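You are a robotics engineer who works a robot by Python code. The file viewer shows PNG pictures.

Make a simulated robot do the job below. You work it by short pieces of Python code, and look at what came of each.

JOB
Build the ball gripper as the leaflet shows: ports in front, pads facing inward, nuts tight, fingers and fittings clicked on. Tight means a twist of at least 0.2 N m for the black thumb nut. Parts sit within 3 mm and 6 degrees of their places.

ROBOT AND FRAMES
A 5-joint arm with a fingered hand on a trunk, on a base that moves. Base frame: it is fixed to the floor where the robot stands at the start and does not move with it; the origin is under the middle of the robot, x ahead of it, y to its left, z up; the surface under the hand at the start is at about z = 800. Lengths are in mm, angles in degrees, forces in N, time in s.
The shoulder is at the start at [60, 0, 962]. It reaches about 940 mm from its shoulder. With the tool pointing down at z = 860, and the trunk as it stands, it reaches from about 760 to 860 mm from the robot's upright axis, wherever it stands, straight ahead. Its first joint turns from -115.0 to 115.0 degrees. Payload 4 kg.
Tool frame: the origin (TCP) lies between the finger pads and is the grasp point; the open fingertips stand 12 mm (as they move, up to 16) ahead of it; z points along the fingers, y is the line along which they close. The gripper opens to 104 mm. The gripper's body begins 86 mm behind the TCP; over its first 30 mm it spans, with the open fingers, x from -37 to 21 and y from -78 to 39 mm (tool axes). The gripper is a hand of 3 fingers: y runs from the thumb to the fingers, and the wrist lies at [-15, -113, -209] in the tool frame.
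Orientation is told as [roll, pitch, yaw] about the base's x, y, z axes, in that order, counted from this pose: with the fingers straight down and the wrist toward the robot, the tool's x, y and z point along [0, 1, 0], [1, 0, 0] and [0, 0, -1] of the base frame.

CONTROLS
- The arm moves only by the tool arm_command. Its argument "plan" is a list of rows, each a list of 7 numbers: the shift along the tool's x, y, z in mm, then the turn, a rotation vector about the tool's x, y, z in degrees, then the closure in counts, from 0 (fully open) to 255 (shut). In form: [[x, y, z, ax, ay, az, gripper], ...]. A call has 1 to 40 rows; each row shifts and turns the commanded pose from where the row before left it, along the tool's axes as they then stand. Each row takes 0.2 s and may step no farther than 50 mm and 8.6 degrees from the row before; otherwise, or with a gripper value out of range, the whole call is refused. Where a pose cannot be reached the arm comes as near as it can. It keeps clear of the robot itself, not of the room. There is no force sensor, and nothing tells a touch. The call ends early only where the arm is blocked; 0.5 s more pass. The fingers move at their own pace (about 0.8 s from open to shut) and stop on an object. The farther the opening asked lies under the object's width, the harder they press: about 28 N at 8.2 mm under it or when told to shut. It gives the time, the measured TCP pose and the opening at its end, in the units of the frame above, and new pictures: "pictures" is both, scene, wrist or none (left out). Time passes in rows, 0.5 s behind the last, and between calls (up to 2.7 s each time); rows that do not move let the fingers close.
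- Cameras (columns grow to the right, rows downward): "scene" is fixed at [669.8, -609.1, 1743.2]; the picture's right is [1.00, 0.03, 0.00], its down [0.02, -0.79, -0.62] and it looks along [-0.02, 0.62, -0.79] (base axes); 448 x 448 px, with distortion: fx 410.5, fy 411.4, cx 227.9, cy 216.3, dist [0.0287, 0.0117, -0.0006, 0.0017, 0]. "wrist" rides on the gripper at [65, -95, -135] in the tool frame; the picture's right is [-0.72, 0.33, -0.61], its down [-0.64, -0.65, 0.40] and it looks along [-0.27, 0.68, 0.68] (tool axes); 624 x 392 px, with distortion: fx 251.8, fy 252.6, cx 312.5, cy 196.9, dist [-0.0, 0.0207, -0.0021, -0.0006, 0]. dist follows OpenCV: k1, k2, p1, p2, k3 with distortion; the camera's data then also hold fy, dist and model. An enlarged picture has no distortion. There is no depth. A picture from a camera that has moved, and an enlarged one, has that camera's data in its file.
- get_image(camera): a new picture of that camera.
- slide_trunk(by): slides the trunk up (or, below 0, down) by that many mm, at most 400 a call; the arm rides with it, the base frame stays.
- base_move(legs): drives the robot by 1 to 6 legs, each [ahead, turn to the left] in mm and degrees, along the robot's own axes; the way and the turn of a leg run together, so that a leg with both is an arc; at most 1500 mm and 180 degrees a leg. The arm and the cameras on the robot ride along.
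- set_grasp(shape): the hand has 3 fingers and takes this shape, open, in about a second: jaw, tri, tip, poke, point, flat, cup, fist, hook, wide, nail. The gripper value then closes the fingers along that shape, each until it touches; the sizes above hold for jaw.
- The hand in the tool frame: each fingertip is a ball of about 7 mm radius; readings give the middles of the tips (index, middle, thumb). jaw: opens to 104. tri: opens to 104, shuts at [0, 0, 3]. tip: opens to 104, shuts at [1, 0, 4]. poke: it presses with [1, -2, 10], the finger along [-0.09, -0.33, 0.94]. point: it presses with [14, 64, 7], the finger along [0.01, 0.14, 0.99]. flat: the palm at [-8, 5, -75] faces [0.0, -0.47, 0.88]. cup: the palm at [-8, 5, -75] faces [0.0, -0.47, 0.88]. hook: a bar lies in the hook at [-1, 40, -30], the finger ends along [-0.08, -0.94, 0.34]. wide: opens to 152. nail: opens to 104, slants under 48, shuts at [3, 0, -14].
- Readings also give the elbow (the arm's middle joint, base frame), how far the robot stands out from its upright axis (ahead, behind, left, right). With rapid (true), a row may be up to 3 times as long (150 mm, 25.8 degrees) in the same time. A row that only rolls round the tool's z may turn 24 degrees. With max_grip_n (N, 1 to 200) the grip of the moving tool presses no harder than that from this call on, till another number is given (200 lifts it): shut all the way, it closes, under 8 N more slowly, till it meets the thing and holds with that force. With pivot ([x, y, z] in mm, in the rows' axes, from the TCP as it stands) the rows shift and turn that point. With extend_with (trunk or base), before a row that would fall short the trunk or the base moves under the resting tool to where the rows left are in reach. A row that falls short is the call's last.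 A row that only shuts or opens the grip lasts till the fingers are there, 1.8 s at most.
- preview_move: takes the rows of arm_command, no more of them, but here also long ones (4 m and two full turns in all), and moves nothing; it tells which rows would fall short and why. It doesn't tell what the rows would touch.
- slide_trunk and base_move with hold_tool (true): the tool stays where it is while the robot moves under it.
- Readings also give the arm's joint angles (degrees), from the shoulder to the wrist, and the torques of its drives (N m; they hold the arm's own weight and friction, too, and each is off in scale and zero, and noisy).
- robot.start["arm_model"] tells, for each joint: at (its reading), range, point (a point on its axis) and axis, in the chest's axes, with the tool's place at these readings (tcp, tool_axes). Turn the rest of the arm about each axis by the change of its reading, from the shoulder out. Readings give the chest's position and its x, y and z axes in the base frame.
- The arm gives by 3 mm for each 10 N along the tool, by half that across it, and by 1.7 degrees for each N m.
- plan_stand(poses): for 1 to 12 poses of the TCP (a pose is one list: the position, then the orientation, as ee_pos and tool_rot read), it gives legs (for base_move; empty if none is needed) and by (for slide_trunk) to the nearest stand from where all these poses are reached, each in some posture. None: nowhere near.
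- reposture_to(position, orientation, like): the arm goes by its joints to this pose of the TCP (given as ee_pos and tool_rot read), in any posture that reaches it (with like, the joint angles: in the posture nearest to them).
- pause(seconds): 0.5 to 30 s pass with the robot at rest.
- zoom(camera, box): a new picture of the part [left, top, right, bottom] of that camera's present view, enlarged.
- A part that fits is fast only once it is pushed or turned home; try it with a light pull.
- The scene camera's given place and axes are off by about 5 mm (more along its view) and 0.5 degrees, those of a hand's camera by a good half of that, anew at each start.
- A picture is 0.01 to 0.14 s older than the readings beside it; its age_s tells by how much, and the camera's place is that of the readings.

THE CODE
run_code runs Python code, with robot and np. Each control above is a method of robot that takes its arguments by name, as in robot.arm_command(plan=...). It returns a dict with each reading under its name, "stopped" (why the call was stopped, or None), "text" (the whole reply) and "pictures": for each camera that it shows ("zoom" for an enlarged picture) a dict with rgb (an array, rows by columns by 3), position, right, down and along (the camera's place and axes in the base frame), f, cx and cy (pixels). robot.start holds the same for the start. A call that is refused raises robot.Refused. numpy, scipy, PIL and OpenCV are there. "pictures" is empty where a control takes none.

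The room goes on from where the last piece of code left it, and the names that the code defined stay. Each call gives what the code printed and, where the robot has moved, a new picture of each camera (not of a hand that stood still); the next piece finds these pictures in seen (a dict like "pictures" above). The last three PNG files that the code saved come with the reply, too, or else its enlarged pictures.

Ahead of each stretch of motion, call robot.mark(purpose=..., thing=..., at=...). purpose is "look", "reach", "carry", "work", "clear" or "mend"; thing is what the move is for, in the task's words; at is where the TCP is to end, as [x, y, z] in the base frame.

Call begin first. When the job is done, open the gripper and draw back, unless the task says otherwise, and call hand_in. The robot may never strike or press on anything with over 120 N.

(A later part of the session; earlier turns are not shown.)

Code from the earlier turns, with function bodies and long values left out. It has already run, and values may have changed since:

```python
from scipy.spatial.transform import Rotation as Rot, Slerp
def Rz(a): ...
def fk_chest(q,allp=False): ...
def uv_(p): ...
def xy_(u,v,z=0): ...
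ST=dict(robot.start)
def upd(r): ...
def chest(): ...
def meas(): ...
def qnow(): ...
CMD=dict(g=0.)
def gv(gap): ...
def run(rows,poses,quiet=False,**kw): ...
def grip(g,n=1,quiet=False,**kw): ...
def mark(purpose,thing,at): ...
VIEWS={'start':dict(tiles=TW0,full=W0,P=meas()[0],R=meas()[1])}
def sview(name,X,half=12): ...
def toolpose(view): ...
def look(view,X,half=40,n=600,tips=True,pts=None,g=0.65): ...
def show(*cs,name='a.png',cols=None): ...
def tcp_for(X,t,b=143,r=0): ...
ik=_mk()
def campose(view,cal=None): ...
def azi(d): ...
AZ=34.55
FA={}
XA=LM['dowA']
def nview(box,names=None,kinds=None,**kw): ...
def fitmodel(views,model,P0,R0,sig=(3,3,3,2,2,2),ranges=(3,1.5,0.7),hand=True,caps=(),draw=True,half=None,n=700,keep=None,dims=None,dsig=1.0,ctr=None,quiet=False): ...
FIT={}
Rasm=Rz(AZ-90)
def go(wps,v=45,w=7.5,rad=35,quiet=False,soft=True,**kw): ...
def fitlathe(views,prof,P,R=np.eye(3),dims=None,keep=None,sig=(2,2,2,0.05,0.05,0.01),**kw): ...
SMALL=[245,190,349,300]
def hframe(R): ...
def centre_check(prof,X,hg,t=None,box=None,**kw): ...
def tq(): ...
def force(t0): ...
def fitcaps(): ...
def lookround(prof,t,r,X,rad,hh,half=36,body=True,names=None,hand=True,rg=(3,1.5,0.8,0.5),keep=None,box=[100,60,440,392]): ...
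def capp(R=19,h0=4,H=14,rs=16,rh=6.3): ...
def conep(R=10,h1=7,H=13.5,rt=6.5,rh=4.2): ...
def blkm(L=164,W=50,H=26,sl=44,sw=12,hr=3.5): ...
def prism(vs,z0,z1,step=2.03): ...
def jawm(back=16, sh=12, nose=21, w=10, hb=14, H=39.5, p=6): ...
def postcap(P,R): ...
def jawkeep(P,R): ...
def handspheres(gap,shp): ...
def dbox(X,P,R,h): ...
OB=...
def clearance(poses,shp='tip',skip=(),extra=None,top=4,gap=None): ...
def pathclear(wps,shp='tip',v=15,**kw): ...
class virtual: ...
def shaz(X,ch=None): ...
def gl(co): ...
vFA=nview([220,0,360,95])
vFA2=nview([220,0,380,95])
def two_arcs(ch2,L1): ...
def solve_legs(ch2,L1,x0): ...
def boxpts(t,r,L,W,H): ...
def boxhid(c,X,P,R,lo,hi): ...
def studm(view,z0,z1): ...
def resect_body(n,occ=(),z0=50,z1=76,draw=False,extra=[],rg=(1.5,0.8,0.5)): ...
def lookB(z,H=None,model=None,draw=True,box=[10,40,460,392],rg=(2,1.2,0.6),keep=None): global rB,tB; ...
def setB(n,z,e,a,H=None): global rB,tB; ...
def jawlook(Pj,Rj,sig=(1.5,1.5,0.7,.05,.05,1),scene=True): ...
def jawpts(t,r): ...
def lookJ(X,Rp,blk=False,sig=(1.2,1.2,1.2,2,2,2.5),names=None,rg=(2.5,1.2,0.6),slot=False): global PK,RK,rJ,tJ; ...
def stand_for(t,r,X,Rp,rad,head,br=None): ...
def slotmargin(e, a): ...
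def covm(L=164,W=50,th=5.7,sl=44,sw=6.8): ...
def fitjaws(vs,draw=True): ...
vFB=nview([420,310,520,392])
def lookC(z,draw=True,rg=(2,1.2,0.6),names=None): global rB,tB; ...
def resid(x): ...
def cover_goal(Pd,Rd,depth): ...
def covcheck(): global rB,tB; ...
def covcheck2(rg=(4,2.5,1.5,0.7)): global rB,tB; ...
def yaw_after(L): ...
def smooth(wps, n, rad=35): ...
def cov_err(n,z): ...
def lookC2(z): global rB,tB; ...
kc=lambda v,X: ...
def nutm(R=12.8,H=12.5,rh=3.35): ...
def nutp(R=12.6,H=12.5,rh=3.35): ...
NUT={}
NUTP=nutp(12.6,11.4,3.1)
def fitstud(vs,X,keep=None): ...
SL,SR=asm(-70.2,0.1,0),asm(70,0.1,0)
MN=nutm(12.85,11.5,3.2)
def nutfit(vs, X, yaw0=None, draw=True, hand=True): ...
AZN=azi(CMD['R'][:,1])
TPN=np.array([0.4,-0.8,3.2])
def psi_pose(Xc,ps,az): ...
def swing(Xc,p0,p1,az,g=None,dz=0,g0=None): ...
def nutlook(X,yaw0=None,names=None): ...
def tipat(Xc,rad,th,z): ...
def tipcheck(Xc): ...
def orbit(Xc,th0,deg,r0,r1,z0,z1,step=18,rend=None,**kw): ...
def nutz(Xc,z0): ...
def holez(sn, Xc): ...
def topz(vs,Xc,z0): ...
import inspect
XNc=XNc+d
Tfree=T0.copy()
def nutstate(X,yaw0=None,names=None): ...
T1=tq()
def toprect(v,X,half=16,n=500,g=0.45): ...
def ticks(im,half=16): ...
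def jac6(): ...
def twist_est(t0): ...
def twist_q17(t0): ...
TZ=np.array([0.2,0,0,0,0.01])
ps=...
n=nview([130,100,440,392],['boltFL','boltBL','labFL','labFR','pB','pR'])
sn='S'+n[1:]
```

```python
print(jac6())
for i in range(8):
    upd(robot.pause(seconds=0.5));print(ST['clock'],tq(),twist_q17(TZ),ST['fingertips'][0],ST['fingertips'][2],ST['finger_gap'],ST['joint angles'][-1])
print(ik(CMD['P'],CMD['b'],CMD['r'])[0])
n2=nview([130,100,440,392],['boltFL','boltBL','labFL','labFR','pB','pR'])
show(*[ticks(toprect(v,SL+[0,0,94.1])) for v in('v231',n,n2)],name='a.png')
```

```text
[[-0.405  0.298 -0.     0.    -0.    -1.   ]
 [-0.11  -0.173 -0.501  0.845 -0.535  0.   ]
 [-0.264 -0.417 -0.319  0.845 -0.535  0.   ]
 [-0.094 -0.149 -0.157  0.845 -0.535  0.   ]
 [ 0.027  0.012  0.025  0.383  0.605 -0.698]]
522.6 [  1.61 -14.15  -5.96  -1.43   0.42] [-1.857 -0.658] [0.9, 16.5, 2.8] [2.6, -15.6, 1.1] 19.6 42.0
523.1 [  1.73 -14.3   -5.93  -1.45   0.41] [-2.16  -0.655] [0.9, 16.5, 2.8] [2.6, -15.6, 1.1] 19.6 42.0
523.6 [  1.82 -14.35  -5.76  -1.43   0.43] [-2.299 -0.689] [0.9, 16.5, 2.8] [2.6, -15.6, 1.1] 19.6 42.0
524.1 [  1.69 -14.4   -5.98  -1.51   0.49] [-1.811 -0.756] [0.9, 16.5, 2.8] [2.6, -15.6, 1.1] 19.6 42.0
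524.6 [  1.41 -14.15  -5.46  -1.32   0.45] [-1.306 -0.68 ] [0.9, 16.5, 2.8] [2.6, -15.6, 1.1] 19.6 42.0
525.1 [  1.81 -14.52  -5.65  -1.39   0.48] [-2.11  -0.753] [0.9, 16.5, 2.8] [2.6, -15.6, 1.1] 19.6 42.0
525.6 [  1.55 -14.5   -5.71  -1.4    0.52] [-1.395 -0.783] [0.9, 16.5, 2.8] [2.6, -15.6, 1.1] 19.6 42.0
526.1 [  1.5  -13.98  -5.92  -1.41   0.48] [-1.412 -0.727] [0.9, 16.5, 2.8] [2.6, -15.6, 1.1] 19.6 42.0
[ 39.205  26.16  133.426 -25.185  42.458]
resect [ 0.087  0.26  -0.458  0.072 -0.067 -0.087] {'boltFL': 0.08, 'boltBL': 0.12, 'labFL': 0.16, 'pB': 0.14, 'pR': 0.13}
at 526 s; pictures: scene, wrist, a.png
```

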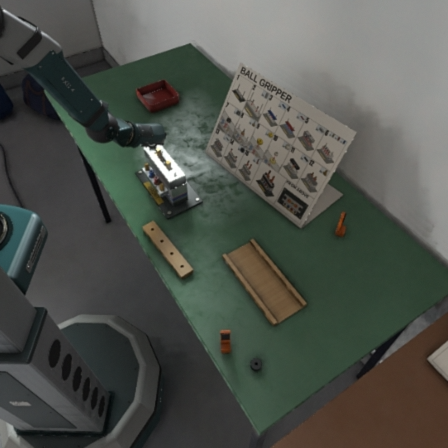

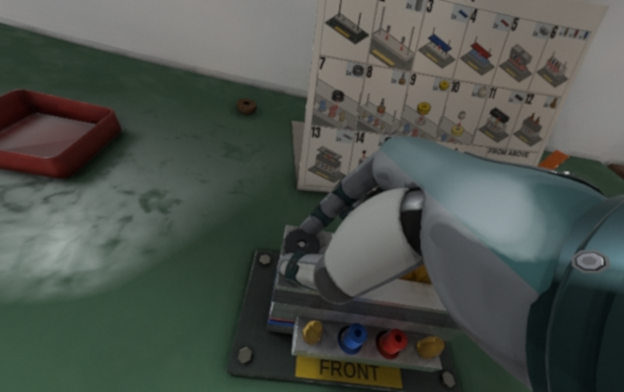

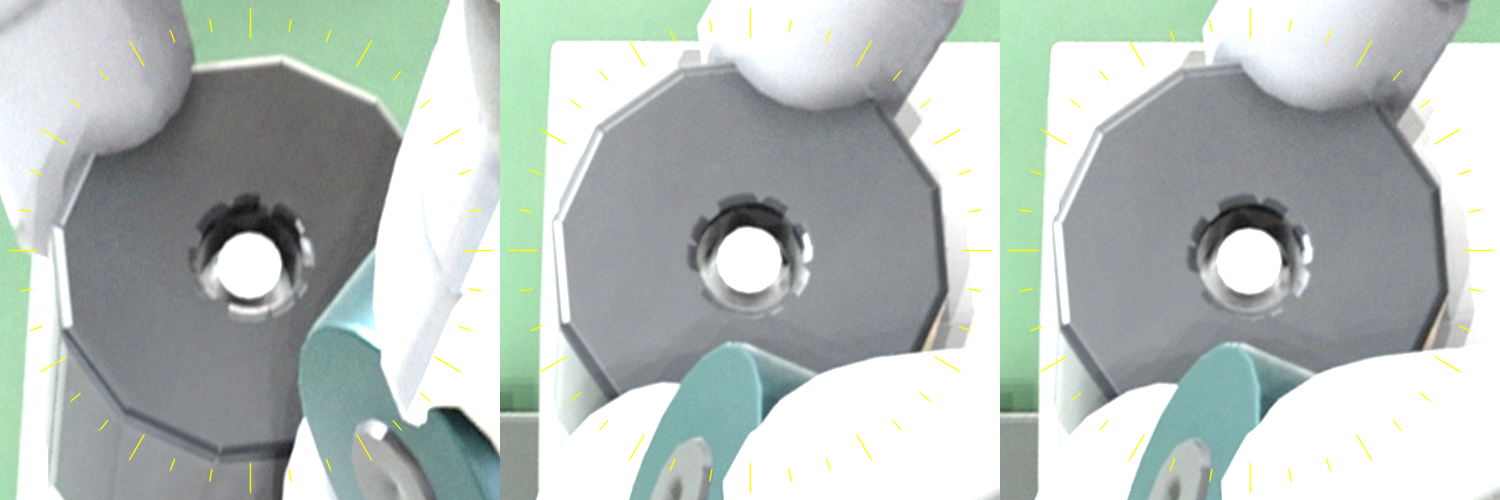

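```python
XNc=XNc+Rasm@[0,-0.3,-0.3]
grip(gv(38),quiet=True);print('free',tq(),ST['finger_gap'])
go(swing(XNc,35,-20,AZN),v=20,w=7.5,rad=1,soft=False,quiet=True);print('free',tq());TZ2=tq()
grip(255,quiet=True);print('shut',tq(),ST['finger_gap'])
na=nview([130,100,440,392],['boltFL','boltBL','labFL','labFR','pB','pR'])
go(swing(XNc,-20,5,AZN),v=20,w=6,rad=1,soft=False,quiet=True);print(tq(),twist_q17(TZ),ST['finger_gap'])
nb=nview([130,100,440,392],['boltFL','boltBL','labFL','labFR','pB','pR'])
go(swing(XNc,5,30,AZN),v=20,w=6,rad=1,soft=False,quiet=True);print(tq(),twist_q17(TZ),ST['finger_gap'])
nc=nview([130,100,440,392],['boltFL','boltBL','labFL','labFR','pB','pR'])
show(*[ticks(toprect(v,SL+[0,0,94.1],n=400)) for v in(n2,na,nb,nc)],name='a.png')
```

```text
free [  0.2  -11.77  -4.58  -0.79   0.05] 39.4
free [  0.03 -13.02  -5.05  -0.67   0.02]
shut [ -0.32 -13.93  -4.87  -0.74   0.08] 18.7
resect [-0.138  0.282 -0.366  0.039 -0.022 -0.014] {'boltFL': 0.05, 'boltBL': 0.05, 'labFL': 0.09, 'pB': 0.17}
[  2.35 -12.68  -5.44  -0.66   0.19] [-3.534 -0.38 ] 17.1
resect [ 0.365  0.685 -0.631  0.047 -0.048 -0.035] {'boltFL': 0.03, 'boltBL': 0.04, 'labFL': 0.05, 'pB': 0.33}
[  0.93 -10.17   4.56   2.69  -0.54] [-3.152  0.633] 14.2
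resect [ 0.211 -0.437  0.34   0.033 -0.049 -0.056] {'boltFL': 0.03, 'boltBL': 0.1, 'labFL': 0.11, 'pB': 0.07, 'pR': 0.06}
at 546 s; pictures: scene, wrist, a.png
```

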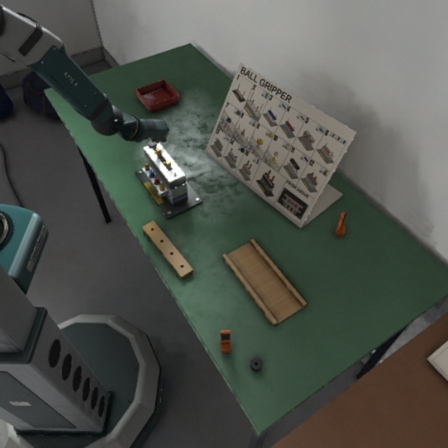

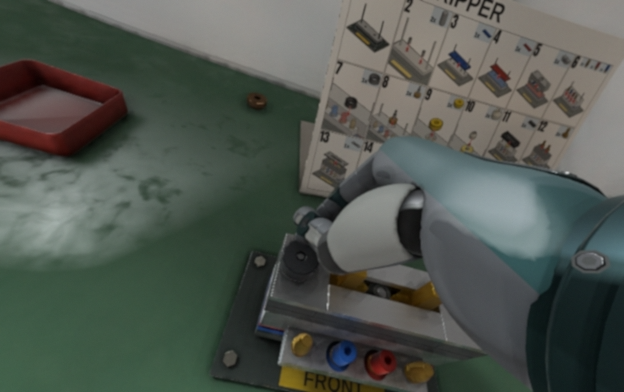

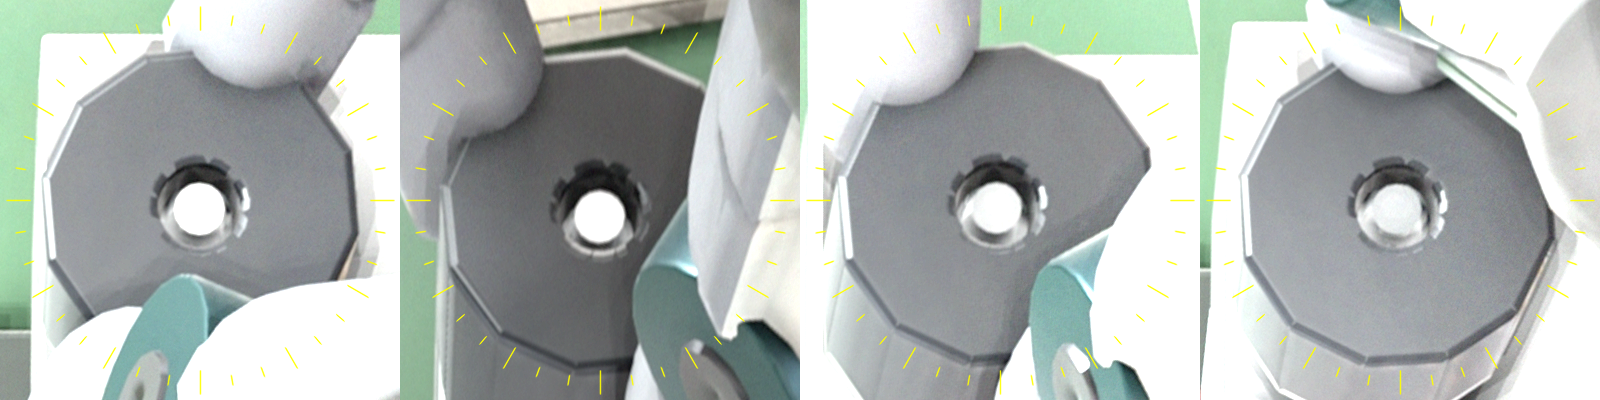

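```python
sn='S'+nc[1:];sview(sn,[SL+[0,0,90],SL+[0,0,110]],25)
print(ST['fingertips'],ST['finger_gap'],force(np.array([0.2,-12.3,-4.7,-0.75,0.03])))
Pt,Rt=toolpose(nc);print(np.round((Pt+np.array(ST['fingertips'])@Rt.T-SL)@Rasm,1),Rasm.T@(Pt-CMD['P']))
show(look(nc,SL+[0,0,92],45,700,g=0.6),look(sn,SL+[0,0,92],45,700,g=0.6),name='b.png')
```

```text
[[1.4, 8.0, 1.7], [-8.1, -2.6, -58.8], [11.0, 13.2, -8.8]] 14.2 [-9.221 20.363 -4.402]
[[ -0.1  16.6  92.7]
 [ 30.   -1.  144.1]
 [ -3.5  22.6 106.2]] [-2.223 10.759  2.952]
at 548 s; pictures: b.png
```

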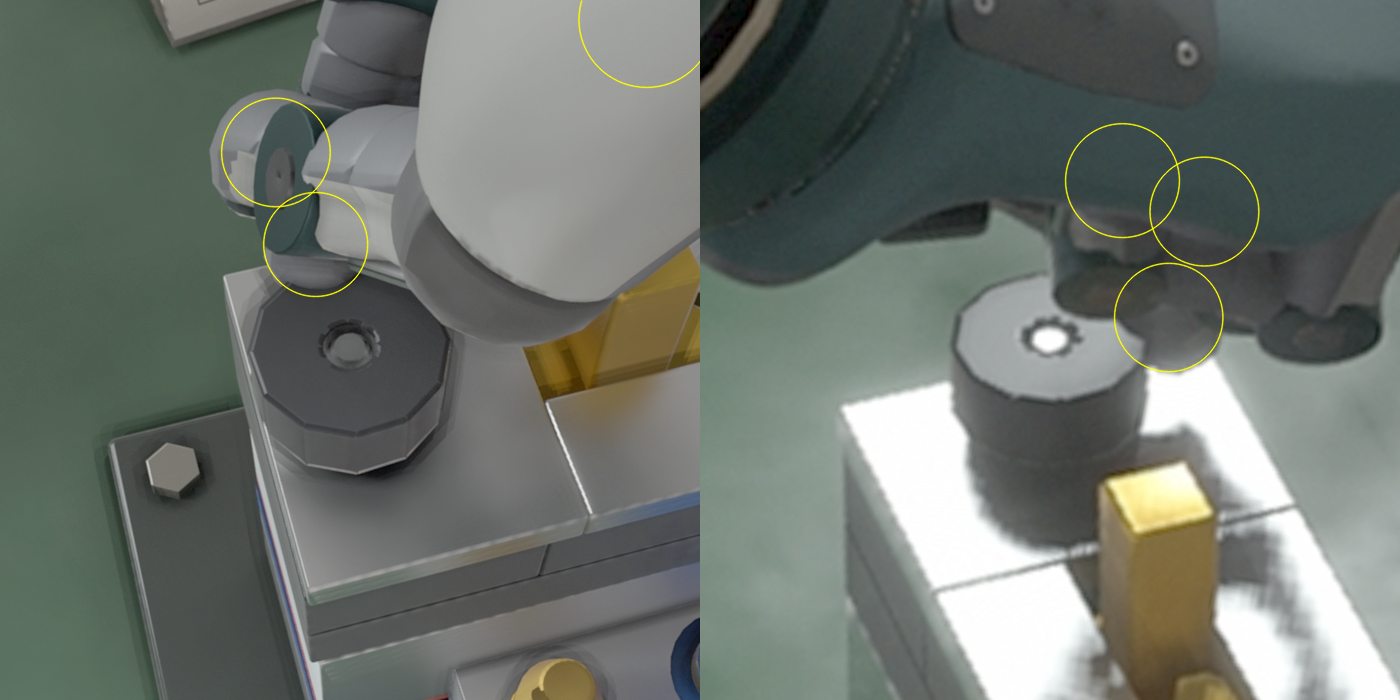

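```python
Pa=CMD['P']+Rasm@[-2,11.5,3];Pb=CMD['P']+Rasm@[-2,14,20];Pc=CMD['P']+Rasm@[2,12,45]
mark('clear','left thumb nut',Pc)
go([(Pa,None,None,255),(Pb,None,None,255),(Pc,None,None,gv(42))],v=10,rad=4,soft=False,max_grip_n=9)
print(tq())
XA=NUT['A']+[0,0,6];azA=shaz(XA);print('az',azA,azA-AZ,uv_(XA))
for ps in(-35,-25,-15,0,15,25,35):
    p=psi_pose(XA,ps,azA if abs(azA)>0 else azA);q,Rn,ok=ik(*p);print(ps,np.round(p[1:],1),q.round(),ok,end=' ')
    clearance([(p[0]+[0,0,h],Rn,gv(38)) for h in(0,10,20,40,60,80)],'tip')
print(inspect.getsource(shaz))
```

```text
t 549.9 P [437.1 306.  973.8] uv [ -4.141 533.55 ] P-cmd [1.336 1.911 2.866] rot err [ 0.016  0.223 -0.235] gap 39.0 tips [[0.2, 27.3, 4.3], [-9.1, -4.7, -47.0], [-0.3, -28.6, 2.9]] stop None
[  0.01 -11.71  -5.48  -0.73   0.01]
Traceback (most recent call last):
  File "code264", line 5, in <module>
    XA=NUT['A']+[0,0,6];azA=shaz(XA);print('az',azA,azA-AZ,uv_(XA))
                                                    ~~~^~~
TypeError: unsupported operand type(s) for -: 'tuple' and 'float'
at 550 s; pictures: scene, wrist
```

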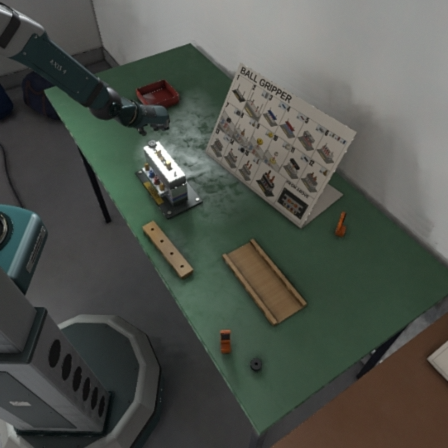

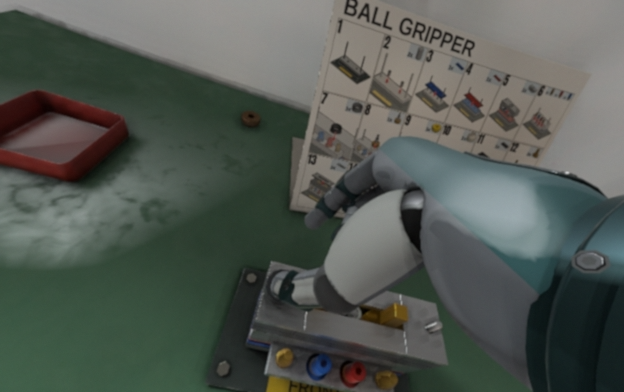

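```python
def az0(X):
    P=tcp_for(X,TPN,143,0);return azi(ik(P,143,0)[1][:,1])
XA=NUT['A']+[0,0,6];azA=az0(XA);print('az',azA,azA-AZ,uv_(XA),az0(SL+[0,0,89]),AZN,az0(SR+[0,0,89]))
for ps in(-35,-25,-15,0,15,25,35):
    p=psi_pose(XA,ps,azA);q,Rn,ok=ik(*p);print(ps,np.round(p[1:],1),q.round(),ok,end=' ')
    clearance([(p[0]+[0,0,h],Rn,gv(38)) for h in(0,10,20,40,60,80)],'tip')
print(FA, uv_(OB['fingB'][0]), VIEWS.keys().__len__())
sview('Sx',[XA,OB['fingB'][0]],50);show(look('Sx',(XA+OB['fingB'][0])/2,80,800,tips=False))
```

```text
az -18.338795766077016 -52.88879576607701 [647.98  433.687] 52.98530754050311 52.94563989835998 36.73233549522211
-35 [134.6 -42. ] [105.  52. 103. -20. -42.] True clearance [('fingB', (-20.8, 'thenar')), ('table', (1.6, 'tip0')), ('leaflet', (334.0, 'prox0')), ('fingA', (345.4, 'prox0'))]
-25 [139.1 -29.4] [106.  52. 100. -13. -29.] True clearance [('fingB', (-13.7, 'thenar')), ('table', (1.5, 'tip0')), ('leaflet', (349.5, 'prox0')), ('fingA', (354.3, 'prox0'))]
-15 [141.7 -17.5] [107.  52.  98.  -8. -17.] True clearance [('fingB', (-9.3, 'thenar')), ('table', (1.4, 'tip0')), ('stack', (365.1, 'cam')), ('leaflet', (366.8, 'prox0'))]
0 [143.  -0.] [108.  52.  97.  -7.  -0.] True clearance [('fingB', (-6.2, 'thenar')), ('table', (1.3, 'tip0')), ('leaflet', (367.2, 'cam')), ('stack', (376.8, 'cam'))]
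15 [141.7  17.6] [109.  52.  99. -10.  18.] True clearance [('fingB', (-7.0, 'thenar')), ('table', (1.2, 'tip0')), ('leaflet', (371.0, 'cam')), ('stack', (389.1, 'cam'))]
25 [139.   29.9] [110.  52. 102. -15.  30.] True clearance [('fingB', (-9.5, 'thenar')), ('table', (1.2, 'tip0')), ('leaflet', (377.3, 'cam')), ('fingA', (394.5, 'cam'))]
35 [134.2  43. ] [110.  53. 106. -25.  43.] True clearance [('fingB', (-14.8, 'thenar')), ('table', (1.2, 'tip0')), ('leaflet', (386.3, 'thumb')), ('stack', (394.6, 'wrist'))]
{'topFL': array([951.321,  82.282, 878.798]), 'topFR': array([958.365,  80.12 , 878.444]), 'topBL': array([959.256, 101.836, 879.395]), 'blkFR': array([972.969,  75.107, 823.521]), 'blkBR': array([979.792,  94.411, 824.383]), 'botFR': array([972.522,  74.037, 801.752]), 'botFL': array([951.13 ,  80.662, 803.685])} [586. 390.] 402
at 550 s; pictures: a.png
```

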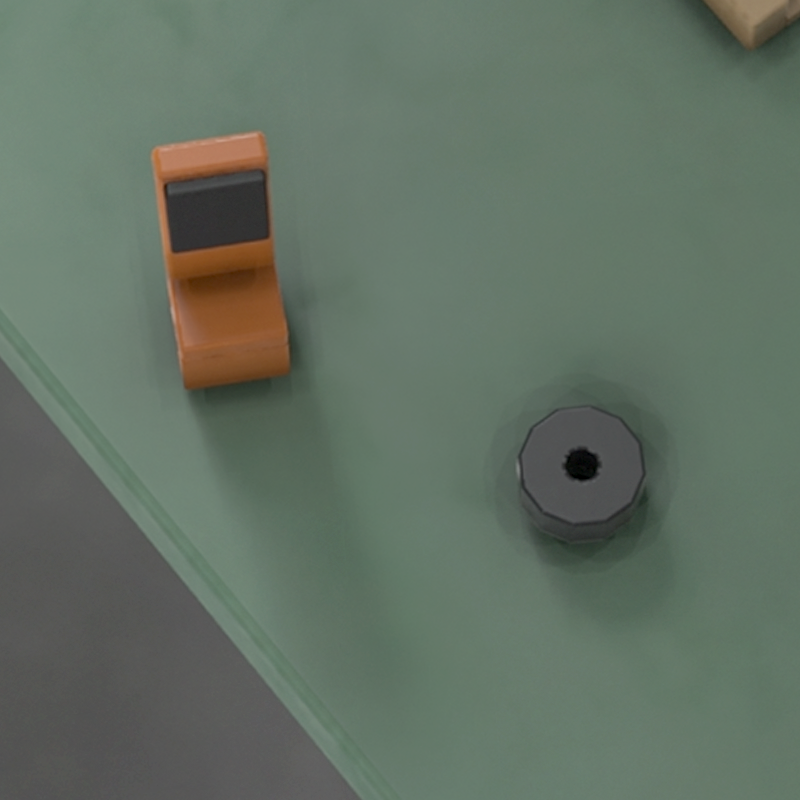

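```python
print(vFA,vFA2,vFB)
show(look(vFB,OB['fingB'][0],50,600,tips=False),look(vFA,OB['fingA'][0],50,600,tips=False),look(vFA2,OB['fingA'][0],50,600,tips=False))
```

```text
v146 v148 v189
at 550 s; pictures: a.png
```

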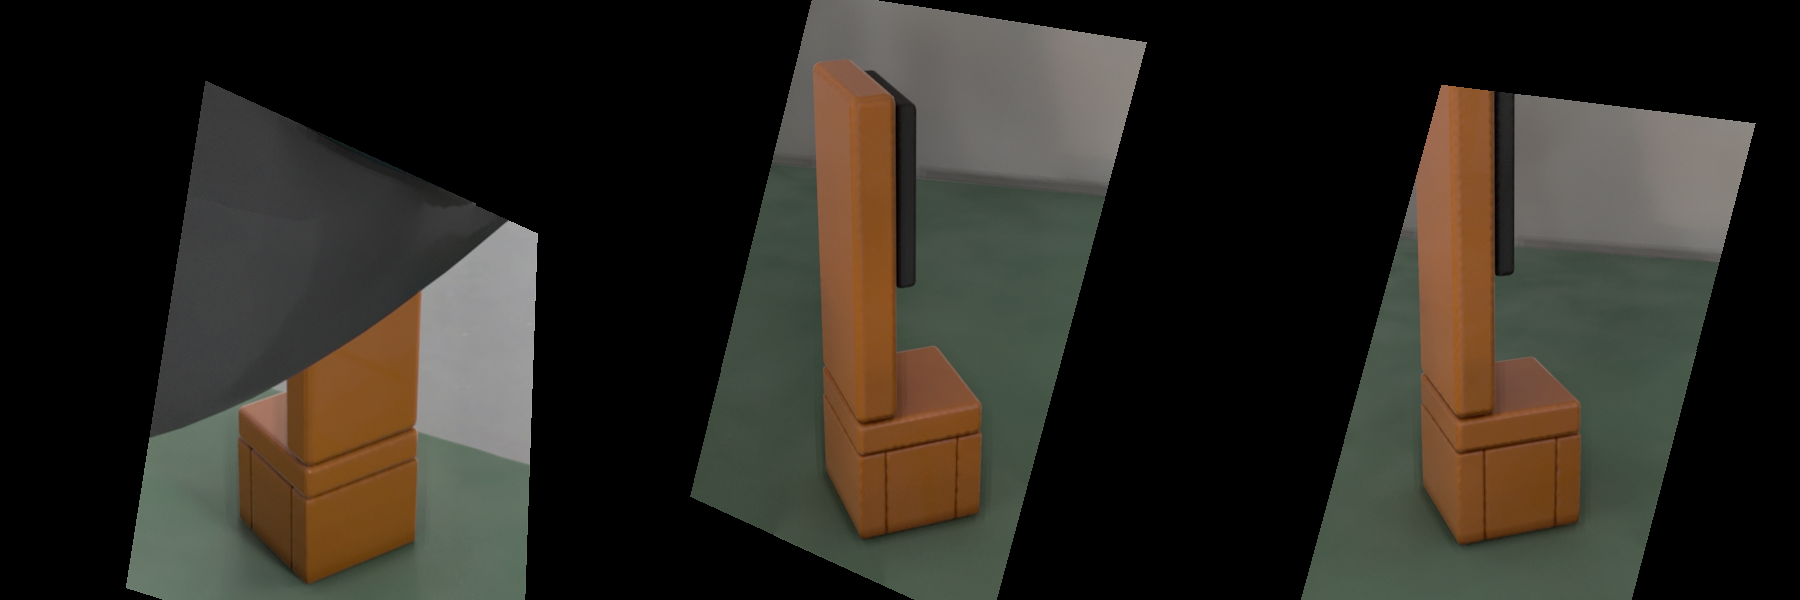

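```python
def mfing(hx=11,hy=11,hb=22.5,H=78,tb=7.3,tp=3.3,hp=9.5,z0=45,z1=76):
    out=[]
    # block
    vs=[(-hx,-hy),(hx,-hy),(hx,hy),(-hx,hy)];ns=[(0,-1,0),(1,0,0),(0,1,0),(-1,0,0)]
    def sg(a,b,k,faces=None):
        a=np.array(a,float);b=np.array(b,float);t=(b-a)/np.linalg.norm(b-a);return [(a+(b-a)*s,t,faces) for s in np.linspace(0.14,0.86,k)]
    for i in range(4):
        a,b=vs[i],vs[(i+1)%4]
        out+=sg((*a,0),(*b,0),7,[ns[i]])+sg((*a,0),(*a,hb),7,[ns[i],ns[i-1]])
    out+=sg((hx,-hy,hb),(hx,hy,hb),7)+sg((-hx+tb,-hy,hb),(hx,-hy,hb),5)+sg((-hx+tb,hy,hb),(hx,hy,hb),5)
    vs=[(-hx,-hy),(-hx+tb,-hy),(-hx+tb,hy),(-hx,hy)]
    for i in range(4):
        a,b=vs[i],vs[(i+1)%4]
        out+=sg((*a,H),(*b,H),7 if i%2 else 3)+sg((*a,hb),(*a,H),16,[ns[i],ns[i-1]])
    x0=-hx+tb;x1=x0+tp
    out+=sg((x1,-hp,z1),(x1,hp,z1),6)+sg((x1,-hp,z0),(x1,hp,z0),6,[(1,0,0)])+sg((x1,-hp,z0),(x1,-hp,z1),8,[(1,0,0),(0,-1,0)])+sg((x1,hp,z0),(x1,hp,z1),8,[(1,0,0),(0,1,0)])
    out+=sg((x0,-hp,z0),(x1,-hp,z0),2,[(0,-1,0)])+sg((x0,hp,z0),(x1,hp,z0),2,[(0,1,0)])
    return out
DF=[11,11,22.5,78,7.3,3.3,9.5,45,76]
def fingkeep(P,R,D=None):
    hx,hy,hb,H,tb,tp,hp,z0,z1=D or DF;e=0.5
    def k(v,Xm):
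        c=campose(v)[0];X=P+Xm@R.T
        return ~(boxhid(c,X,P,R,(-hx+e,-hy+e,e),(hx-e,hy-e,hb-e))|boxhid(c,X,P,R,(-hx+e,-hy+e,hb-1),(-hx+tb-e,hy-e,H-e))|boxhid(c,X,P,R,(-hx+tb-1,-hp+e,z0+e),(-hx+tb+tp-e,hp-e,z1-e)))
    return k
PFA=(FA['botFL']+FA['blkBR'])/2;PFA[2]=801.5;RFA=Rz(AZ-56.6)
sview('SfA',[PFA,PFA+[0,0,78]],20)
for it in range(2):
    PFA,RFA=fitmodel([vFA,vFA2,'SfA'],mfing,PFA,RFA,sig=(2,2,1,.5,.5,4),ranges=(2.5,1.2,0.6) if it==0 else (1,0.6),keep=fingkeep(PFA,RFA),dims=DF,dsig=1.0,hand=False,n=600)
print(uv_(PFA),PFA,azi(RFA[:,0])-AZ)
```

```text
fit d [ 0.353  1.085 -0.511 -0.199  0.129  0.723] sd [0.134 0.182 0.178 0.193 0.137 0.223] [('v146', 134, 113), ('v148', 102, 72), ('SfA', 103, 91)] [11.004 10.598 22.174 78.121  6.861  3.274  9.657 45.845 75.177]
fit d [ 0.028  0.036 -0.027 -0.08   0.029 -0.02 ] sd [0.13  0.174 0.177 0.201 0.137 0.223] [('v146', 134, 117), ('v148', 102, 74), ('SfA', 103, 96)] [10.994 10.648 22.178 78.177  6.842  3.267  9.885 45.535 75.206]
[474.731 845.778] [965.841  88.659 800.962] -55.89716007469349
at 550 s; pictures: a.png
```

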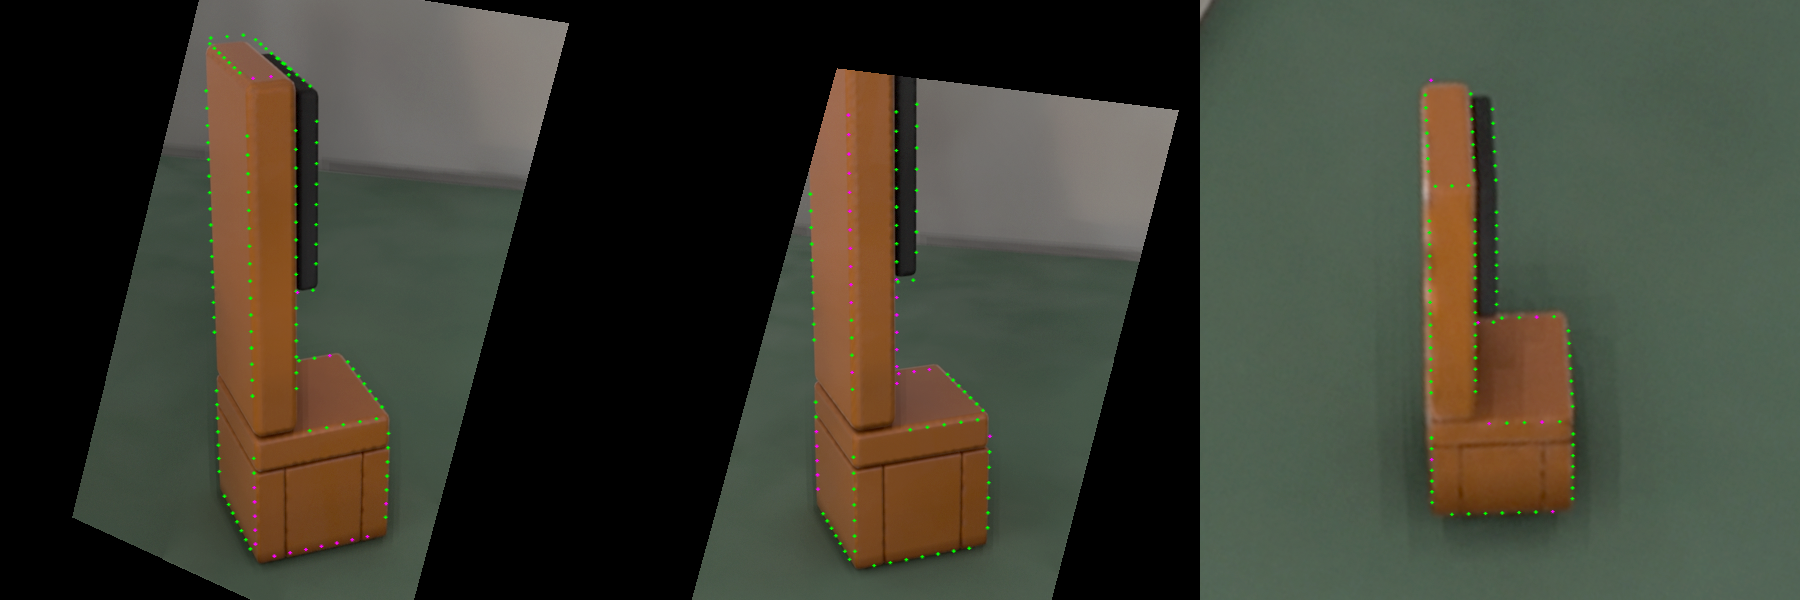

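```python
DF=[10.9,10.8,22.1,77.8,6.9,3.2,9.8,45.4,75.1];MF=mfing(*DF)
PFB=xy_(586,390,801.3);RFB=Rz(AZ-122)
sview('SfB',[PFB,PFB+[0,0,78],NUT['A']],20)
for it in range(3):
    PFB,RFB=fitmodel(['SfB'],MF,PFB,RFB,sig=(2,2,.3,.2,.2,4),ranges=(3,1.5,0.7) if it<2 else (1,0.6),keep=fingkeep(PFB,RFB),hand=False,n=600)
imsB=FIT['ims']
print(uv_(PFB),PFB,azi(RFB[:,0])-AZ)
Pq,Rq=fitmodel(['SfB'],MN,NUT['A'],Rz(10),sig=(2,2,.3,.2,.2,10),ranges=(2,1,0.6),hand=False,n=600);print(Pq,NUT['A'])
show(*imsB,*FIT['ims'])
OB['fingB']=(PFB+RFB@[-5.9,0,50],RFB,np.array([5.1,11,28.]));OB['fingBb']=(PFB+RFB@[0,0,11],RFB,np.array([11,11,11.]))
OB['fingA']=(PFA+RFA@[-5.9,0,50],RFA,np.array([5.1,11,28.]));OB['fingAb']=(PFA+RFA@[0,0,11],RFA,np.array([11,11,11.]))
XA=Pq*[1,1,0]+[0,0,804.4+7]
for b,r in((143,0),(146,0),(148,0),(145,8),(145,-8)):
    P=tcp_for(XA,TPN,b,r);Rn=ik(P,b,r)[1];print(b,r,end=' ');clearance([(P+[0,0,h],Rn,gv(36)) for h in(0,10,20,40,60,80)],'tip')
```

```text
fit d [ 1.775  0.587 -0.001 -0.071  0.007 -4.15 ] sd [0.141 0.189 0.299 0.15  0.157 0.696] [('SfB', 113, 63)] 
fit d [ 1.022  1.116  0.006  0.055 -0.129  3.577] sd [0.13  0.188 0.299 0.153 0.156 0.664] [('SfB', 107, 63)] 
fit d [ 0.131  0.206  0.003 -0.027 -0.114  0.928] sd [0.124 0.195 0.299 0.152 0.149 0.616] [('SfB', 108, 63)] 
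[586.088 393.495] [ 656.481 -259.56   801.308] -121.6447246676462
fit d [ 0.175  0.4   -0.005 -0.032  0.007  6.347] sd [0.086 0.129 0.299 0.196 0.197 2.104] [('SfB', 65, 53)] 
[ 724.859 -287.342  804.396] [ 724.684 -287.742  804.401]
143 0 clearance [('table', (2.3, 'tip0')), ('fingB', (4.0, 'thenar')), ('fingBb', (16.9, 'thumb2')), ('leaflet', (367.3, 'cam'))]
146 0 clearance [('table', (0.9, 'tip0')), ('fingB', (7.8, 'thenar')), ('fingBb', (18.3, 'thumb2')), ('leaflet', (367.2, 'cam'))]
148 0 clearance [('table', (0.0, 'tip0')), ('fingB', (10.3, 'thenar')), ('fingBb', (19.2, 'thumb2')), ('leaflet', (367.2, 'cam'))]
145 8 clearance [('table', (1.2, 'tip0')), ('fingB', (6.9, 'thenar')), ('fingBb', (18.1, 'thumb2')), ('leaflet', (368.2, 'cam'))]
145 -8 clearance [('table', (1.3, 'tip0')), ('fingB', (6.1, 'thenar')), ('fingBb', (18.0, 'thumb2')), ('leaflet', (367.8, 'cam'))]
at 550 s; pictures: a.png
```

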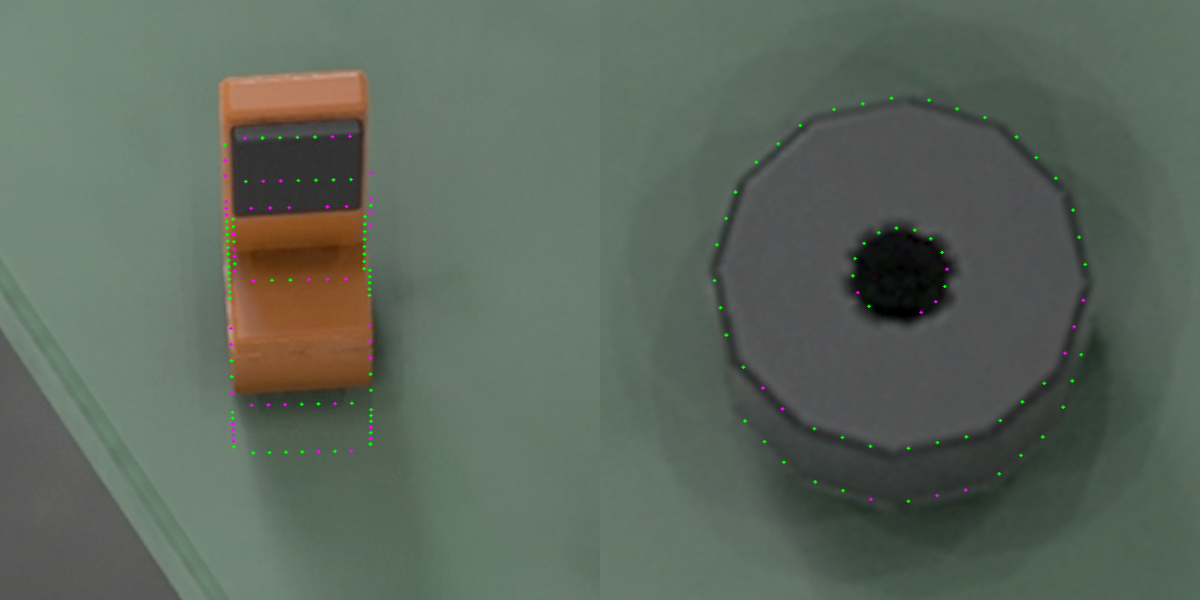

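```python
PFB=PFB-RFB[:,0]*10
for it in range(2):
    PFB,RFB=fitmodel(['SfB'],MF,PFB,RFB,sig=(2,2,.3,.2,.2,4),ranges=(3,1.5,0.7) if it<1 else (1,0.6),keep=fingkeep(PFB,RFB),hand=False,n=600)
print(uv_(PFB),PFB,azi(RFB[:,0])-AZ)
OB['fingB']=(PFB+RFB@[-5.9,0,50],RFB,np.array([5.1,11,28.]));OB['fingBb']=(PFB+RFB@[0,0,11],RFB,np.array([11,11,11.]))
for b,r in((143,0),(145,0),(146,0),(145,8),(145,-8)):
    P=tcp_for(XA,TPN,b,r);Rn=ik(P,b,r)[1];print(b,r,end=' ');clearance([(P+[0,0,h],Rn,gv(36)) for h in(0,10,20,40,60,80)],'tip')
```

```text
fit d [-0.198  0.434  0.007  0.043  0.048  2.867] sd [0.117 0.154 0.298 0.11  0.135 0.546] [('SfB', 118, 79)] 
fit d [-0.036 -0.004  0.01   0.013  0.034  0.256] sd [0.117 0.157 0.298 0.111 0.135 0.546] [('SfB', 116, 82)] 
[577.089 398.792] [ 655.739 -249.143  801.317] -118.52140417765867
143 0 clearance [('table', (2.3, 'tip0')), ('fingB', (12.4, 'thenar')), ('fingBb', (21.9, 'thumb2')), ('leaflet', (367.3, 'cam'))]
145 0 clearance [('table', (1.4, 'tip0')), ('fingB', (14.7, 'thenar')), ('fingBb', (22.7, 'thumb2')), ('leaflet', (367.3, 'cam'))]
146 0 clearance [('table', (0.9, 'tip0')), ('fingB', (15.8, 'thenar')), ('fingBb', (23.1, 'thumb2')), ('leaflet', (367.2, 'cam'))]
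145 8 clearance [('table', (1.2, 'tip0')), ('fingB', (15.2, 'thenar')), ('fingBb', (22.2, 'thumb2')), ('leaflet', (368.2, 'cam'))]
145 -8 clearance [('table', (1.3, 'tip0')), ('fingB', (14.0, 'thenar')), ('fingBb', (23.6, 'thumb2')), ('leaflet', (367.8, 'cam'))]
at 550 s; pictures: a.png
```

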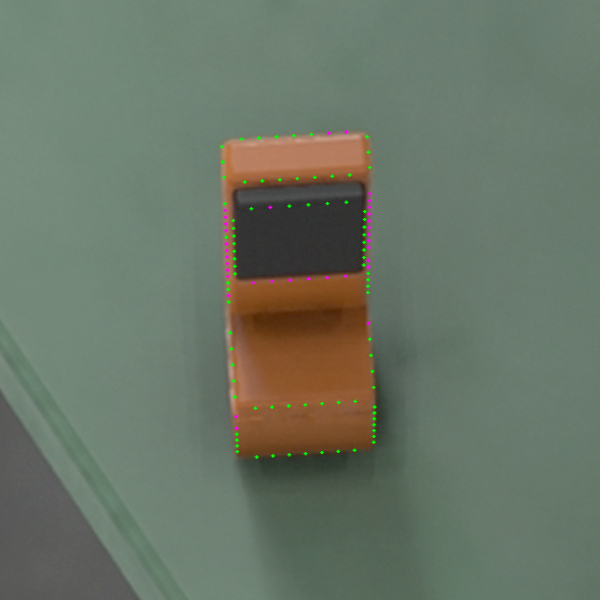

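```python
XA=Pq*[1,1,0]+[0,0,804.4+6.5];PA=tcp_for(XA,TPN,143,0)
sh=chest()[0]+Rz(chest()[1])@[60,0,0];sh[2]=0
pol=lambda th,r,z:sh+Rz(AZ+th)@[r,0,0]+[0,0,z]
wp=[(pol(-12,505,985),142,18),(pol(-36,580,965),143,5),(PA+Rz(azA)@[4,0,0]+[0,0,100],143,0),(PA+[0,0,30],143,0,gv(38))]
pathclear(wp,rad=50)
mark('reach','second thumb nut',PA)
go(wp,v=45,rad=50)
n,Xm,e,eh=centre_check(NUTP,Pq,6.5,t=TPN)
sn='S'+n[1:];print(Xm-Pq)
```

```text
clearance [('fingB', (19.4, 'thenar')), ('postL', (29.9, 'thumb')), ('table', (31.8, 'tip0')), ('postR', (32.4, 'thumb'))]
t 554.8 P [ 726.2 -287.6  845.9] uv [648.723 435.016] P-cmd [0.708 0.373 1.8  ] rot err [ 0.217  0.042 -0.202] gap 37.8 tips [[-0.4, 25.6, 4.2], [-9.1, -4.7, -47.0], [0.1, -28.8, 2.8]] stop None
fit d [-0.194  0.111  0.113 -0.     0.    -0.   ] sd [0.191 0.22  0.419 0.01  0.01  0.01 ] [('v237', 81, 64)] 
part minus pinch (left, ahead, up) [ -0.179  -0.819 -31.71 ]
[-0.194  0.111  0.113]
at 555 s; pictures: scene, wrist, a.png
```

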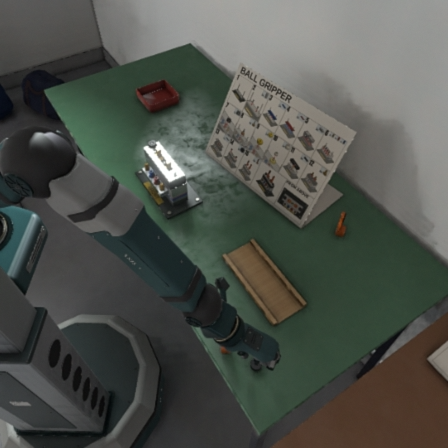

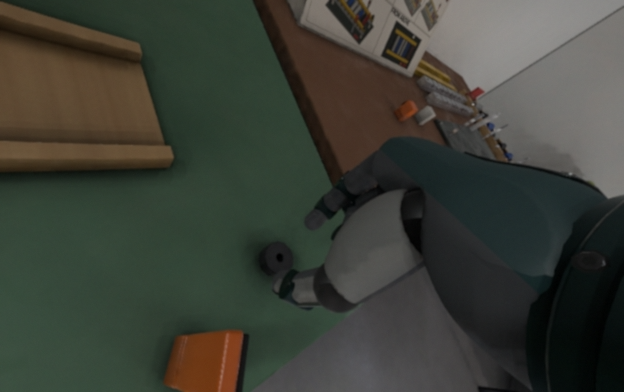

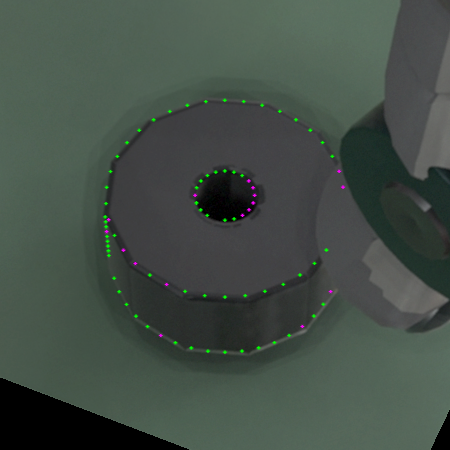

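```python
vFB2=nview([140,300,300,392])
go([(CMD['P']+e+[0,0,0.4],)],v=12,soft=False)
n,Xm,e,eh=centre_check(NUTP,Pq,6.5,t=TPN);print(tq())
```

```text
t 556.1 P [ 724.8 -287.8  815.5] uv [648.094 433.75 ] P-cmd [0.142 0.083 2.71 ] rot err [ 0.249  0.137 -0.191] gap 37.8 tips [[-0.4, 25.6, 4.2], [-9.1, -4.7, -47.0], [0.1, -28.8, 2.8]] stop None
fit d [-0.465 -0.01   0.153 -0.     0.    -0.   ] sd [0.188 0.238 0.367 0.01  0.01  0.01 ] [('v239', 92, 77)] 
part minus pinch (left, ahead, up) [ 0.442 -0.393 -1.456]
[  0.55 -18.7   -4.94  -0.76  -0.01]
at 556 s; pictures: scene, wrist, a.png
```

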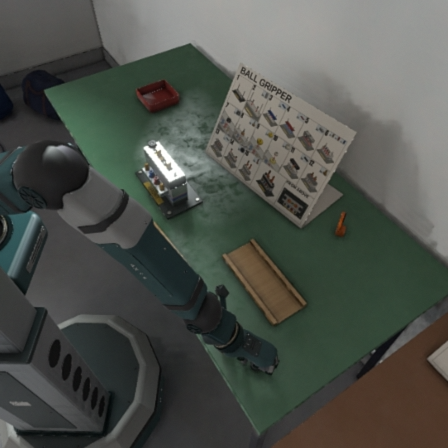

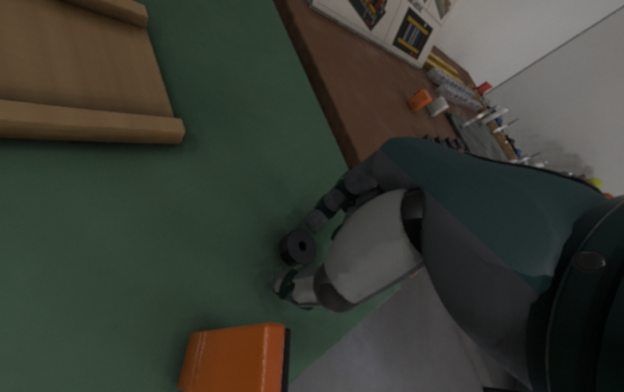

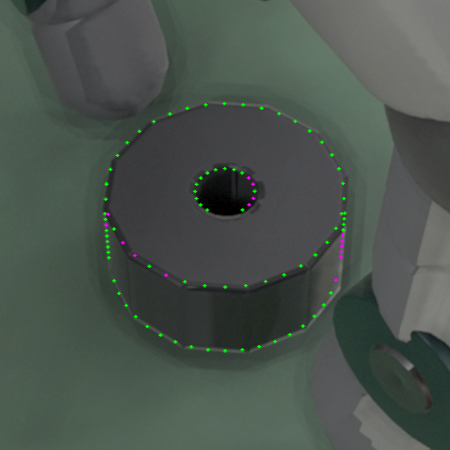

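```python
go([(CMD['P']+e*[0.8,0.8,1.1],None,None,gv(31))],v=2,quiet=True)
grip(255,max_grip_n=9)
n=nview(SMALL); P,R=toolpose(n)
Xm,Rm=fitlathe([n],NUTP,Pq,sig=(1.5,1.5,0.5,2,2,.01),ranges=(2.5,1.2,0.6),n=450,half=24)
tN=R.T@(Xm-P);rN=R.T@Rm;print(tN,Rm[:,2],Xm-Pq,tq())
```

```text
t 558.0 P [ 726.3 -286.6  813.3] uv [647.956 435.666] P-cmd [1.827 0.848 2.112] rot err [ 0.217  0.042 -0.215] gap 20.0 tips [[0.0, 15.8, 3.8], [-9.1, -3.8, -51.7], [-0.1, -18.6, 2.6]] stop None
fit d [ 0.696  0.044  0.043 -0.053 -0.841 -0.   ] sd [0.324 0.31  0.445 0.813 1.003 0.01 ] [('v240', 62, 49)] 
[ 0.09  -1.086  8.745] [-0.015  0.001  1.   ] [0.696 0.044 0.043] [  0.26 -18.98  -5.26  -0.64   0.02]
at 558 s; pictures: scene, wrist, a.png
```

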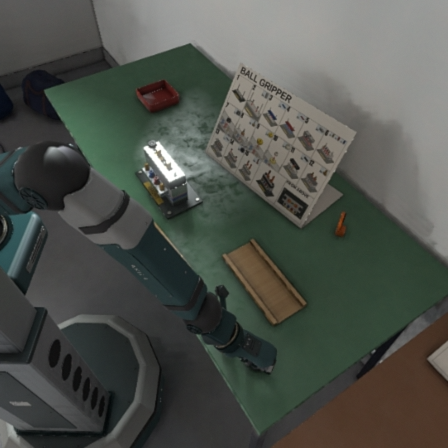

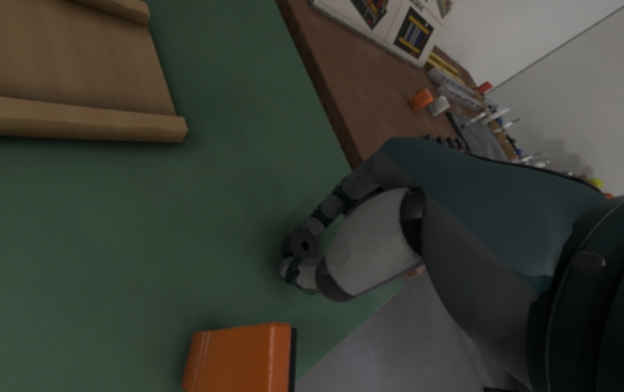

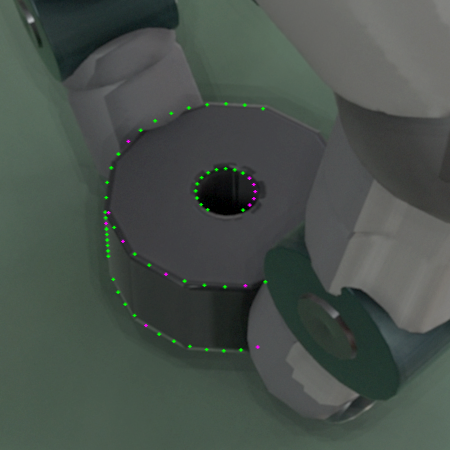

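```python
PS=tcp_for(SR+[0,0,102],tN,143,0)
wp=[(CMD['P']+Rz(azA)@[3,0,0]+[0,0,105],),(pol(-36,575,955),),(pol(-14,505,968),),(PS+[0,0,14],),(PS,)]
ex=np.array([tN+[13*np.cos(a),13*np.sin(a),z] for a in np.arange(0,6.28,0.5) for z in(0,3)])
pathclear(wp,gap=20,extra=ex,rad=40,skip=('table',))
mark('carry','second thumb nut',tcp_for(SR+[0,0,87],tN,143,0))
run(*smooth(wp,24,rad=40))
NR=['boltFR','boltBR','labFR','labFL','pB','pR','boltFL']
n,tN,rN,e=lookround(NUTP,tN,rN,SR+[0,0,102],13,12,half=30,body=False,names=NR)
```

```text
clearance [('studR', (10.0, 'part')), ('fingB', (12.1, 'thenar')), ('postR', (19.5, 'part')), ('stack', (19.7, 'part'))]
t 563.1 P [508.5 189.  947.9] uv [132.717 526.003] P-cmd [2.691 1.705 1.897] rot err [-0.091 -0.057 -0.087] gap 20.3 tips [[0.0, 15.8, 3.8], [-8.0, -3.4, -59.1], [-0.1, -18.6, 2.6]] stop None
resect [-0.09  -0.14   0.116 -0.001 -0.059  0.076] {'boltFR': 0.15, 'boltBR': 2.42, 'labFR': 0.08, 'pB': 0.04, 'pR': 0.11}
fit d [-0.225  0.176  0.077 -1.489  1.523  0.   ] sd [0.128 0.109 0.09  0.54  0.588 0.01 ] [('v241', 66, 56), ('S241', 73, 48)] 
axis [-0.005  0.021  1.   ] t [ 0.366 -1.16   8.668]
v241 error u,v,z [-0.846  2.173  2.061]
at 563 s; pictures: scene, wrist, a.png
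```

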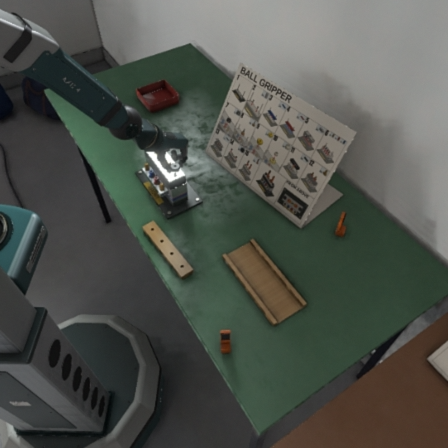

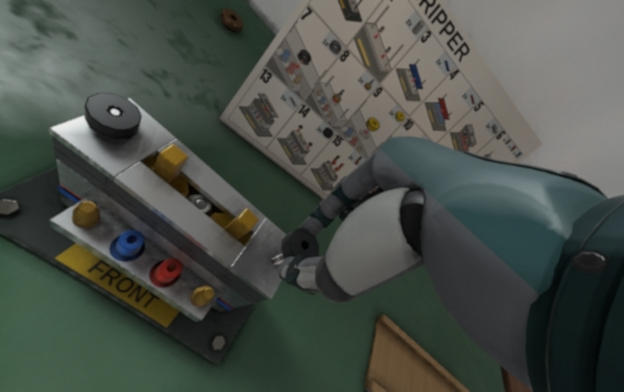

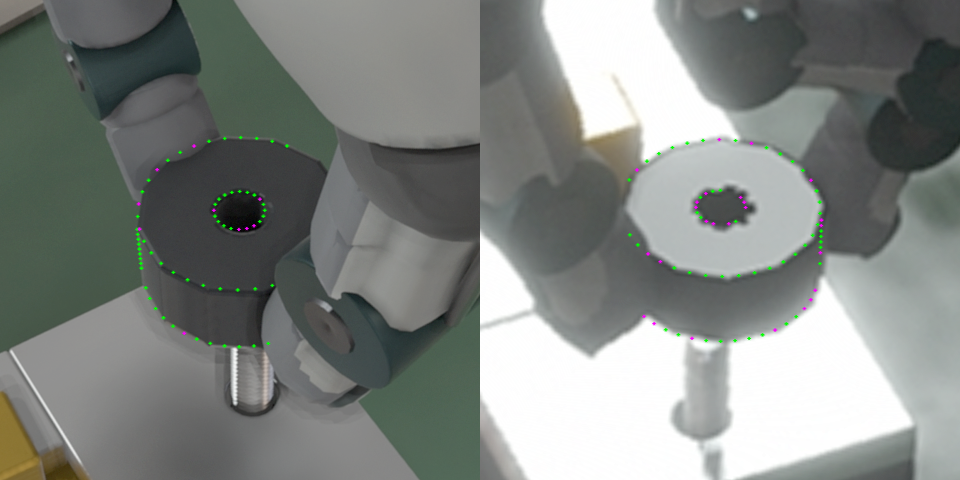

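```python
NR=['boltFR','labFR','labFL','pB','pR','boltFL']
go([(CMD['P']-Rasm@np.array([-0.75,1.85,5.0]),)],v=2.5,quiet=True)
n,tN,rN,e=lookround(NUTP,tN,rN,SR+[0,0,99],13,12,half=24,body=False,names=NR);print(tq())
```

```text
resect [-0.277  0.031 -0.198  0.01  -0.062  0.089] {'boltFR': 0.15, 'labFR': 0.08, 'pB': 0.05, 'pR': 0.11}
fit d [-0.155  0.289 -0.057 -0.167  0.381  0.   ] sd [0.119 0.112 0.089 0.545 0.574 0.01 ] [('v242', 64, 50), ('S242', 73, 50)] 
axis [-0.004  0.028  1.   ] t [ 0.69  -1.111  8.725]
v242 error u,v,z [-1.022  0.815 -0.034]
[  0.31 -11.85  -5.01  -0.7    0.03]
at 564 s; pictures: scene, wrist, a.png
```

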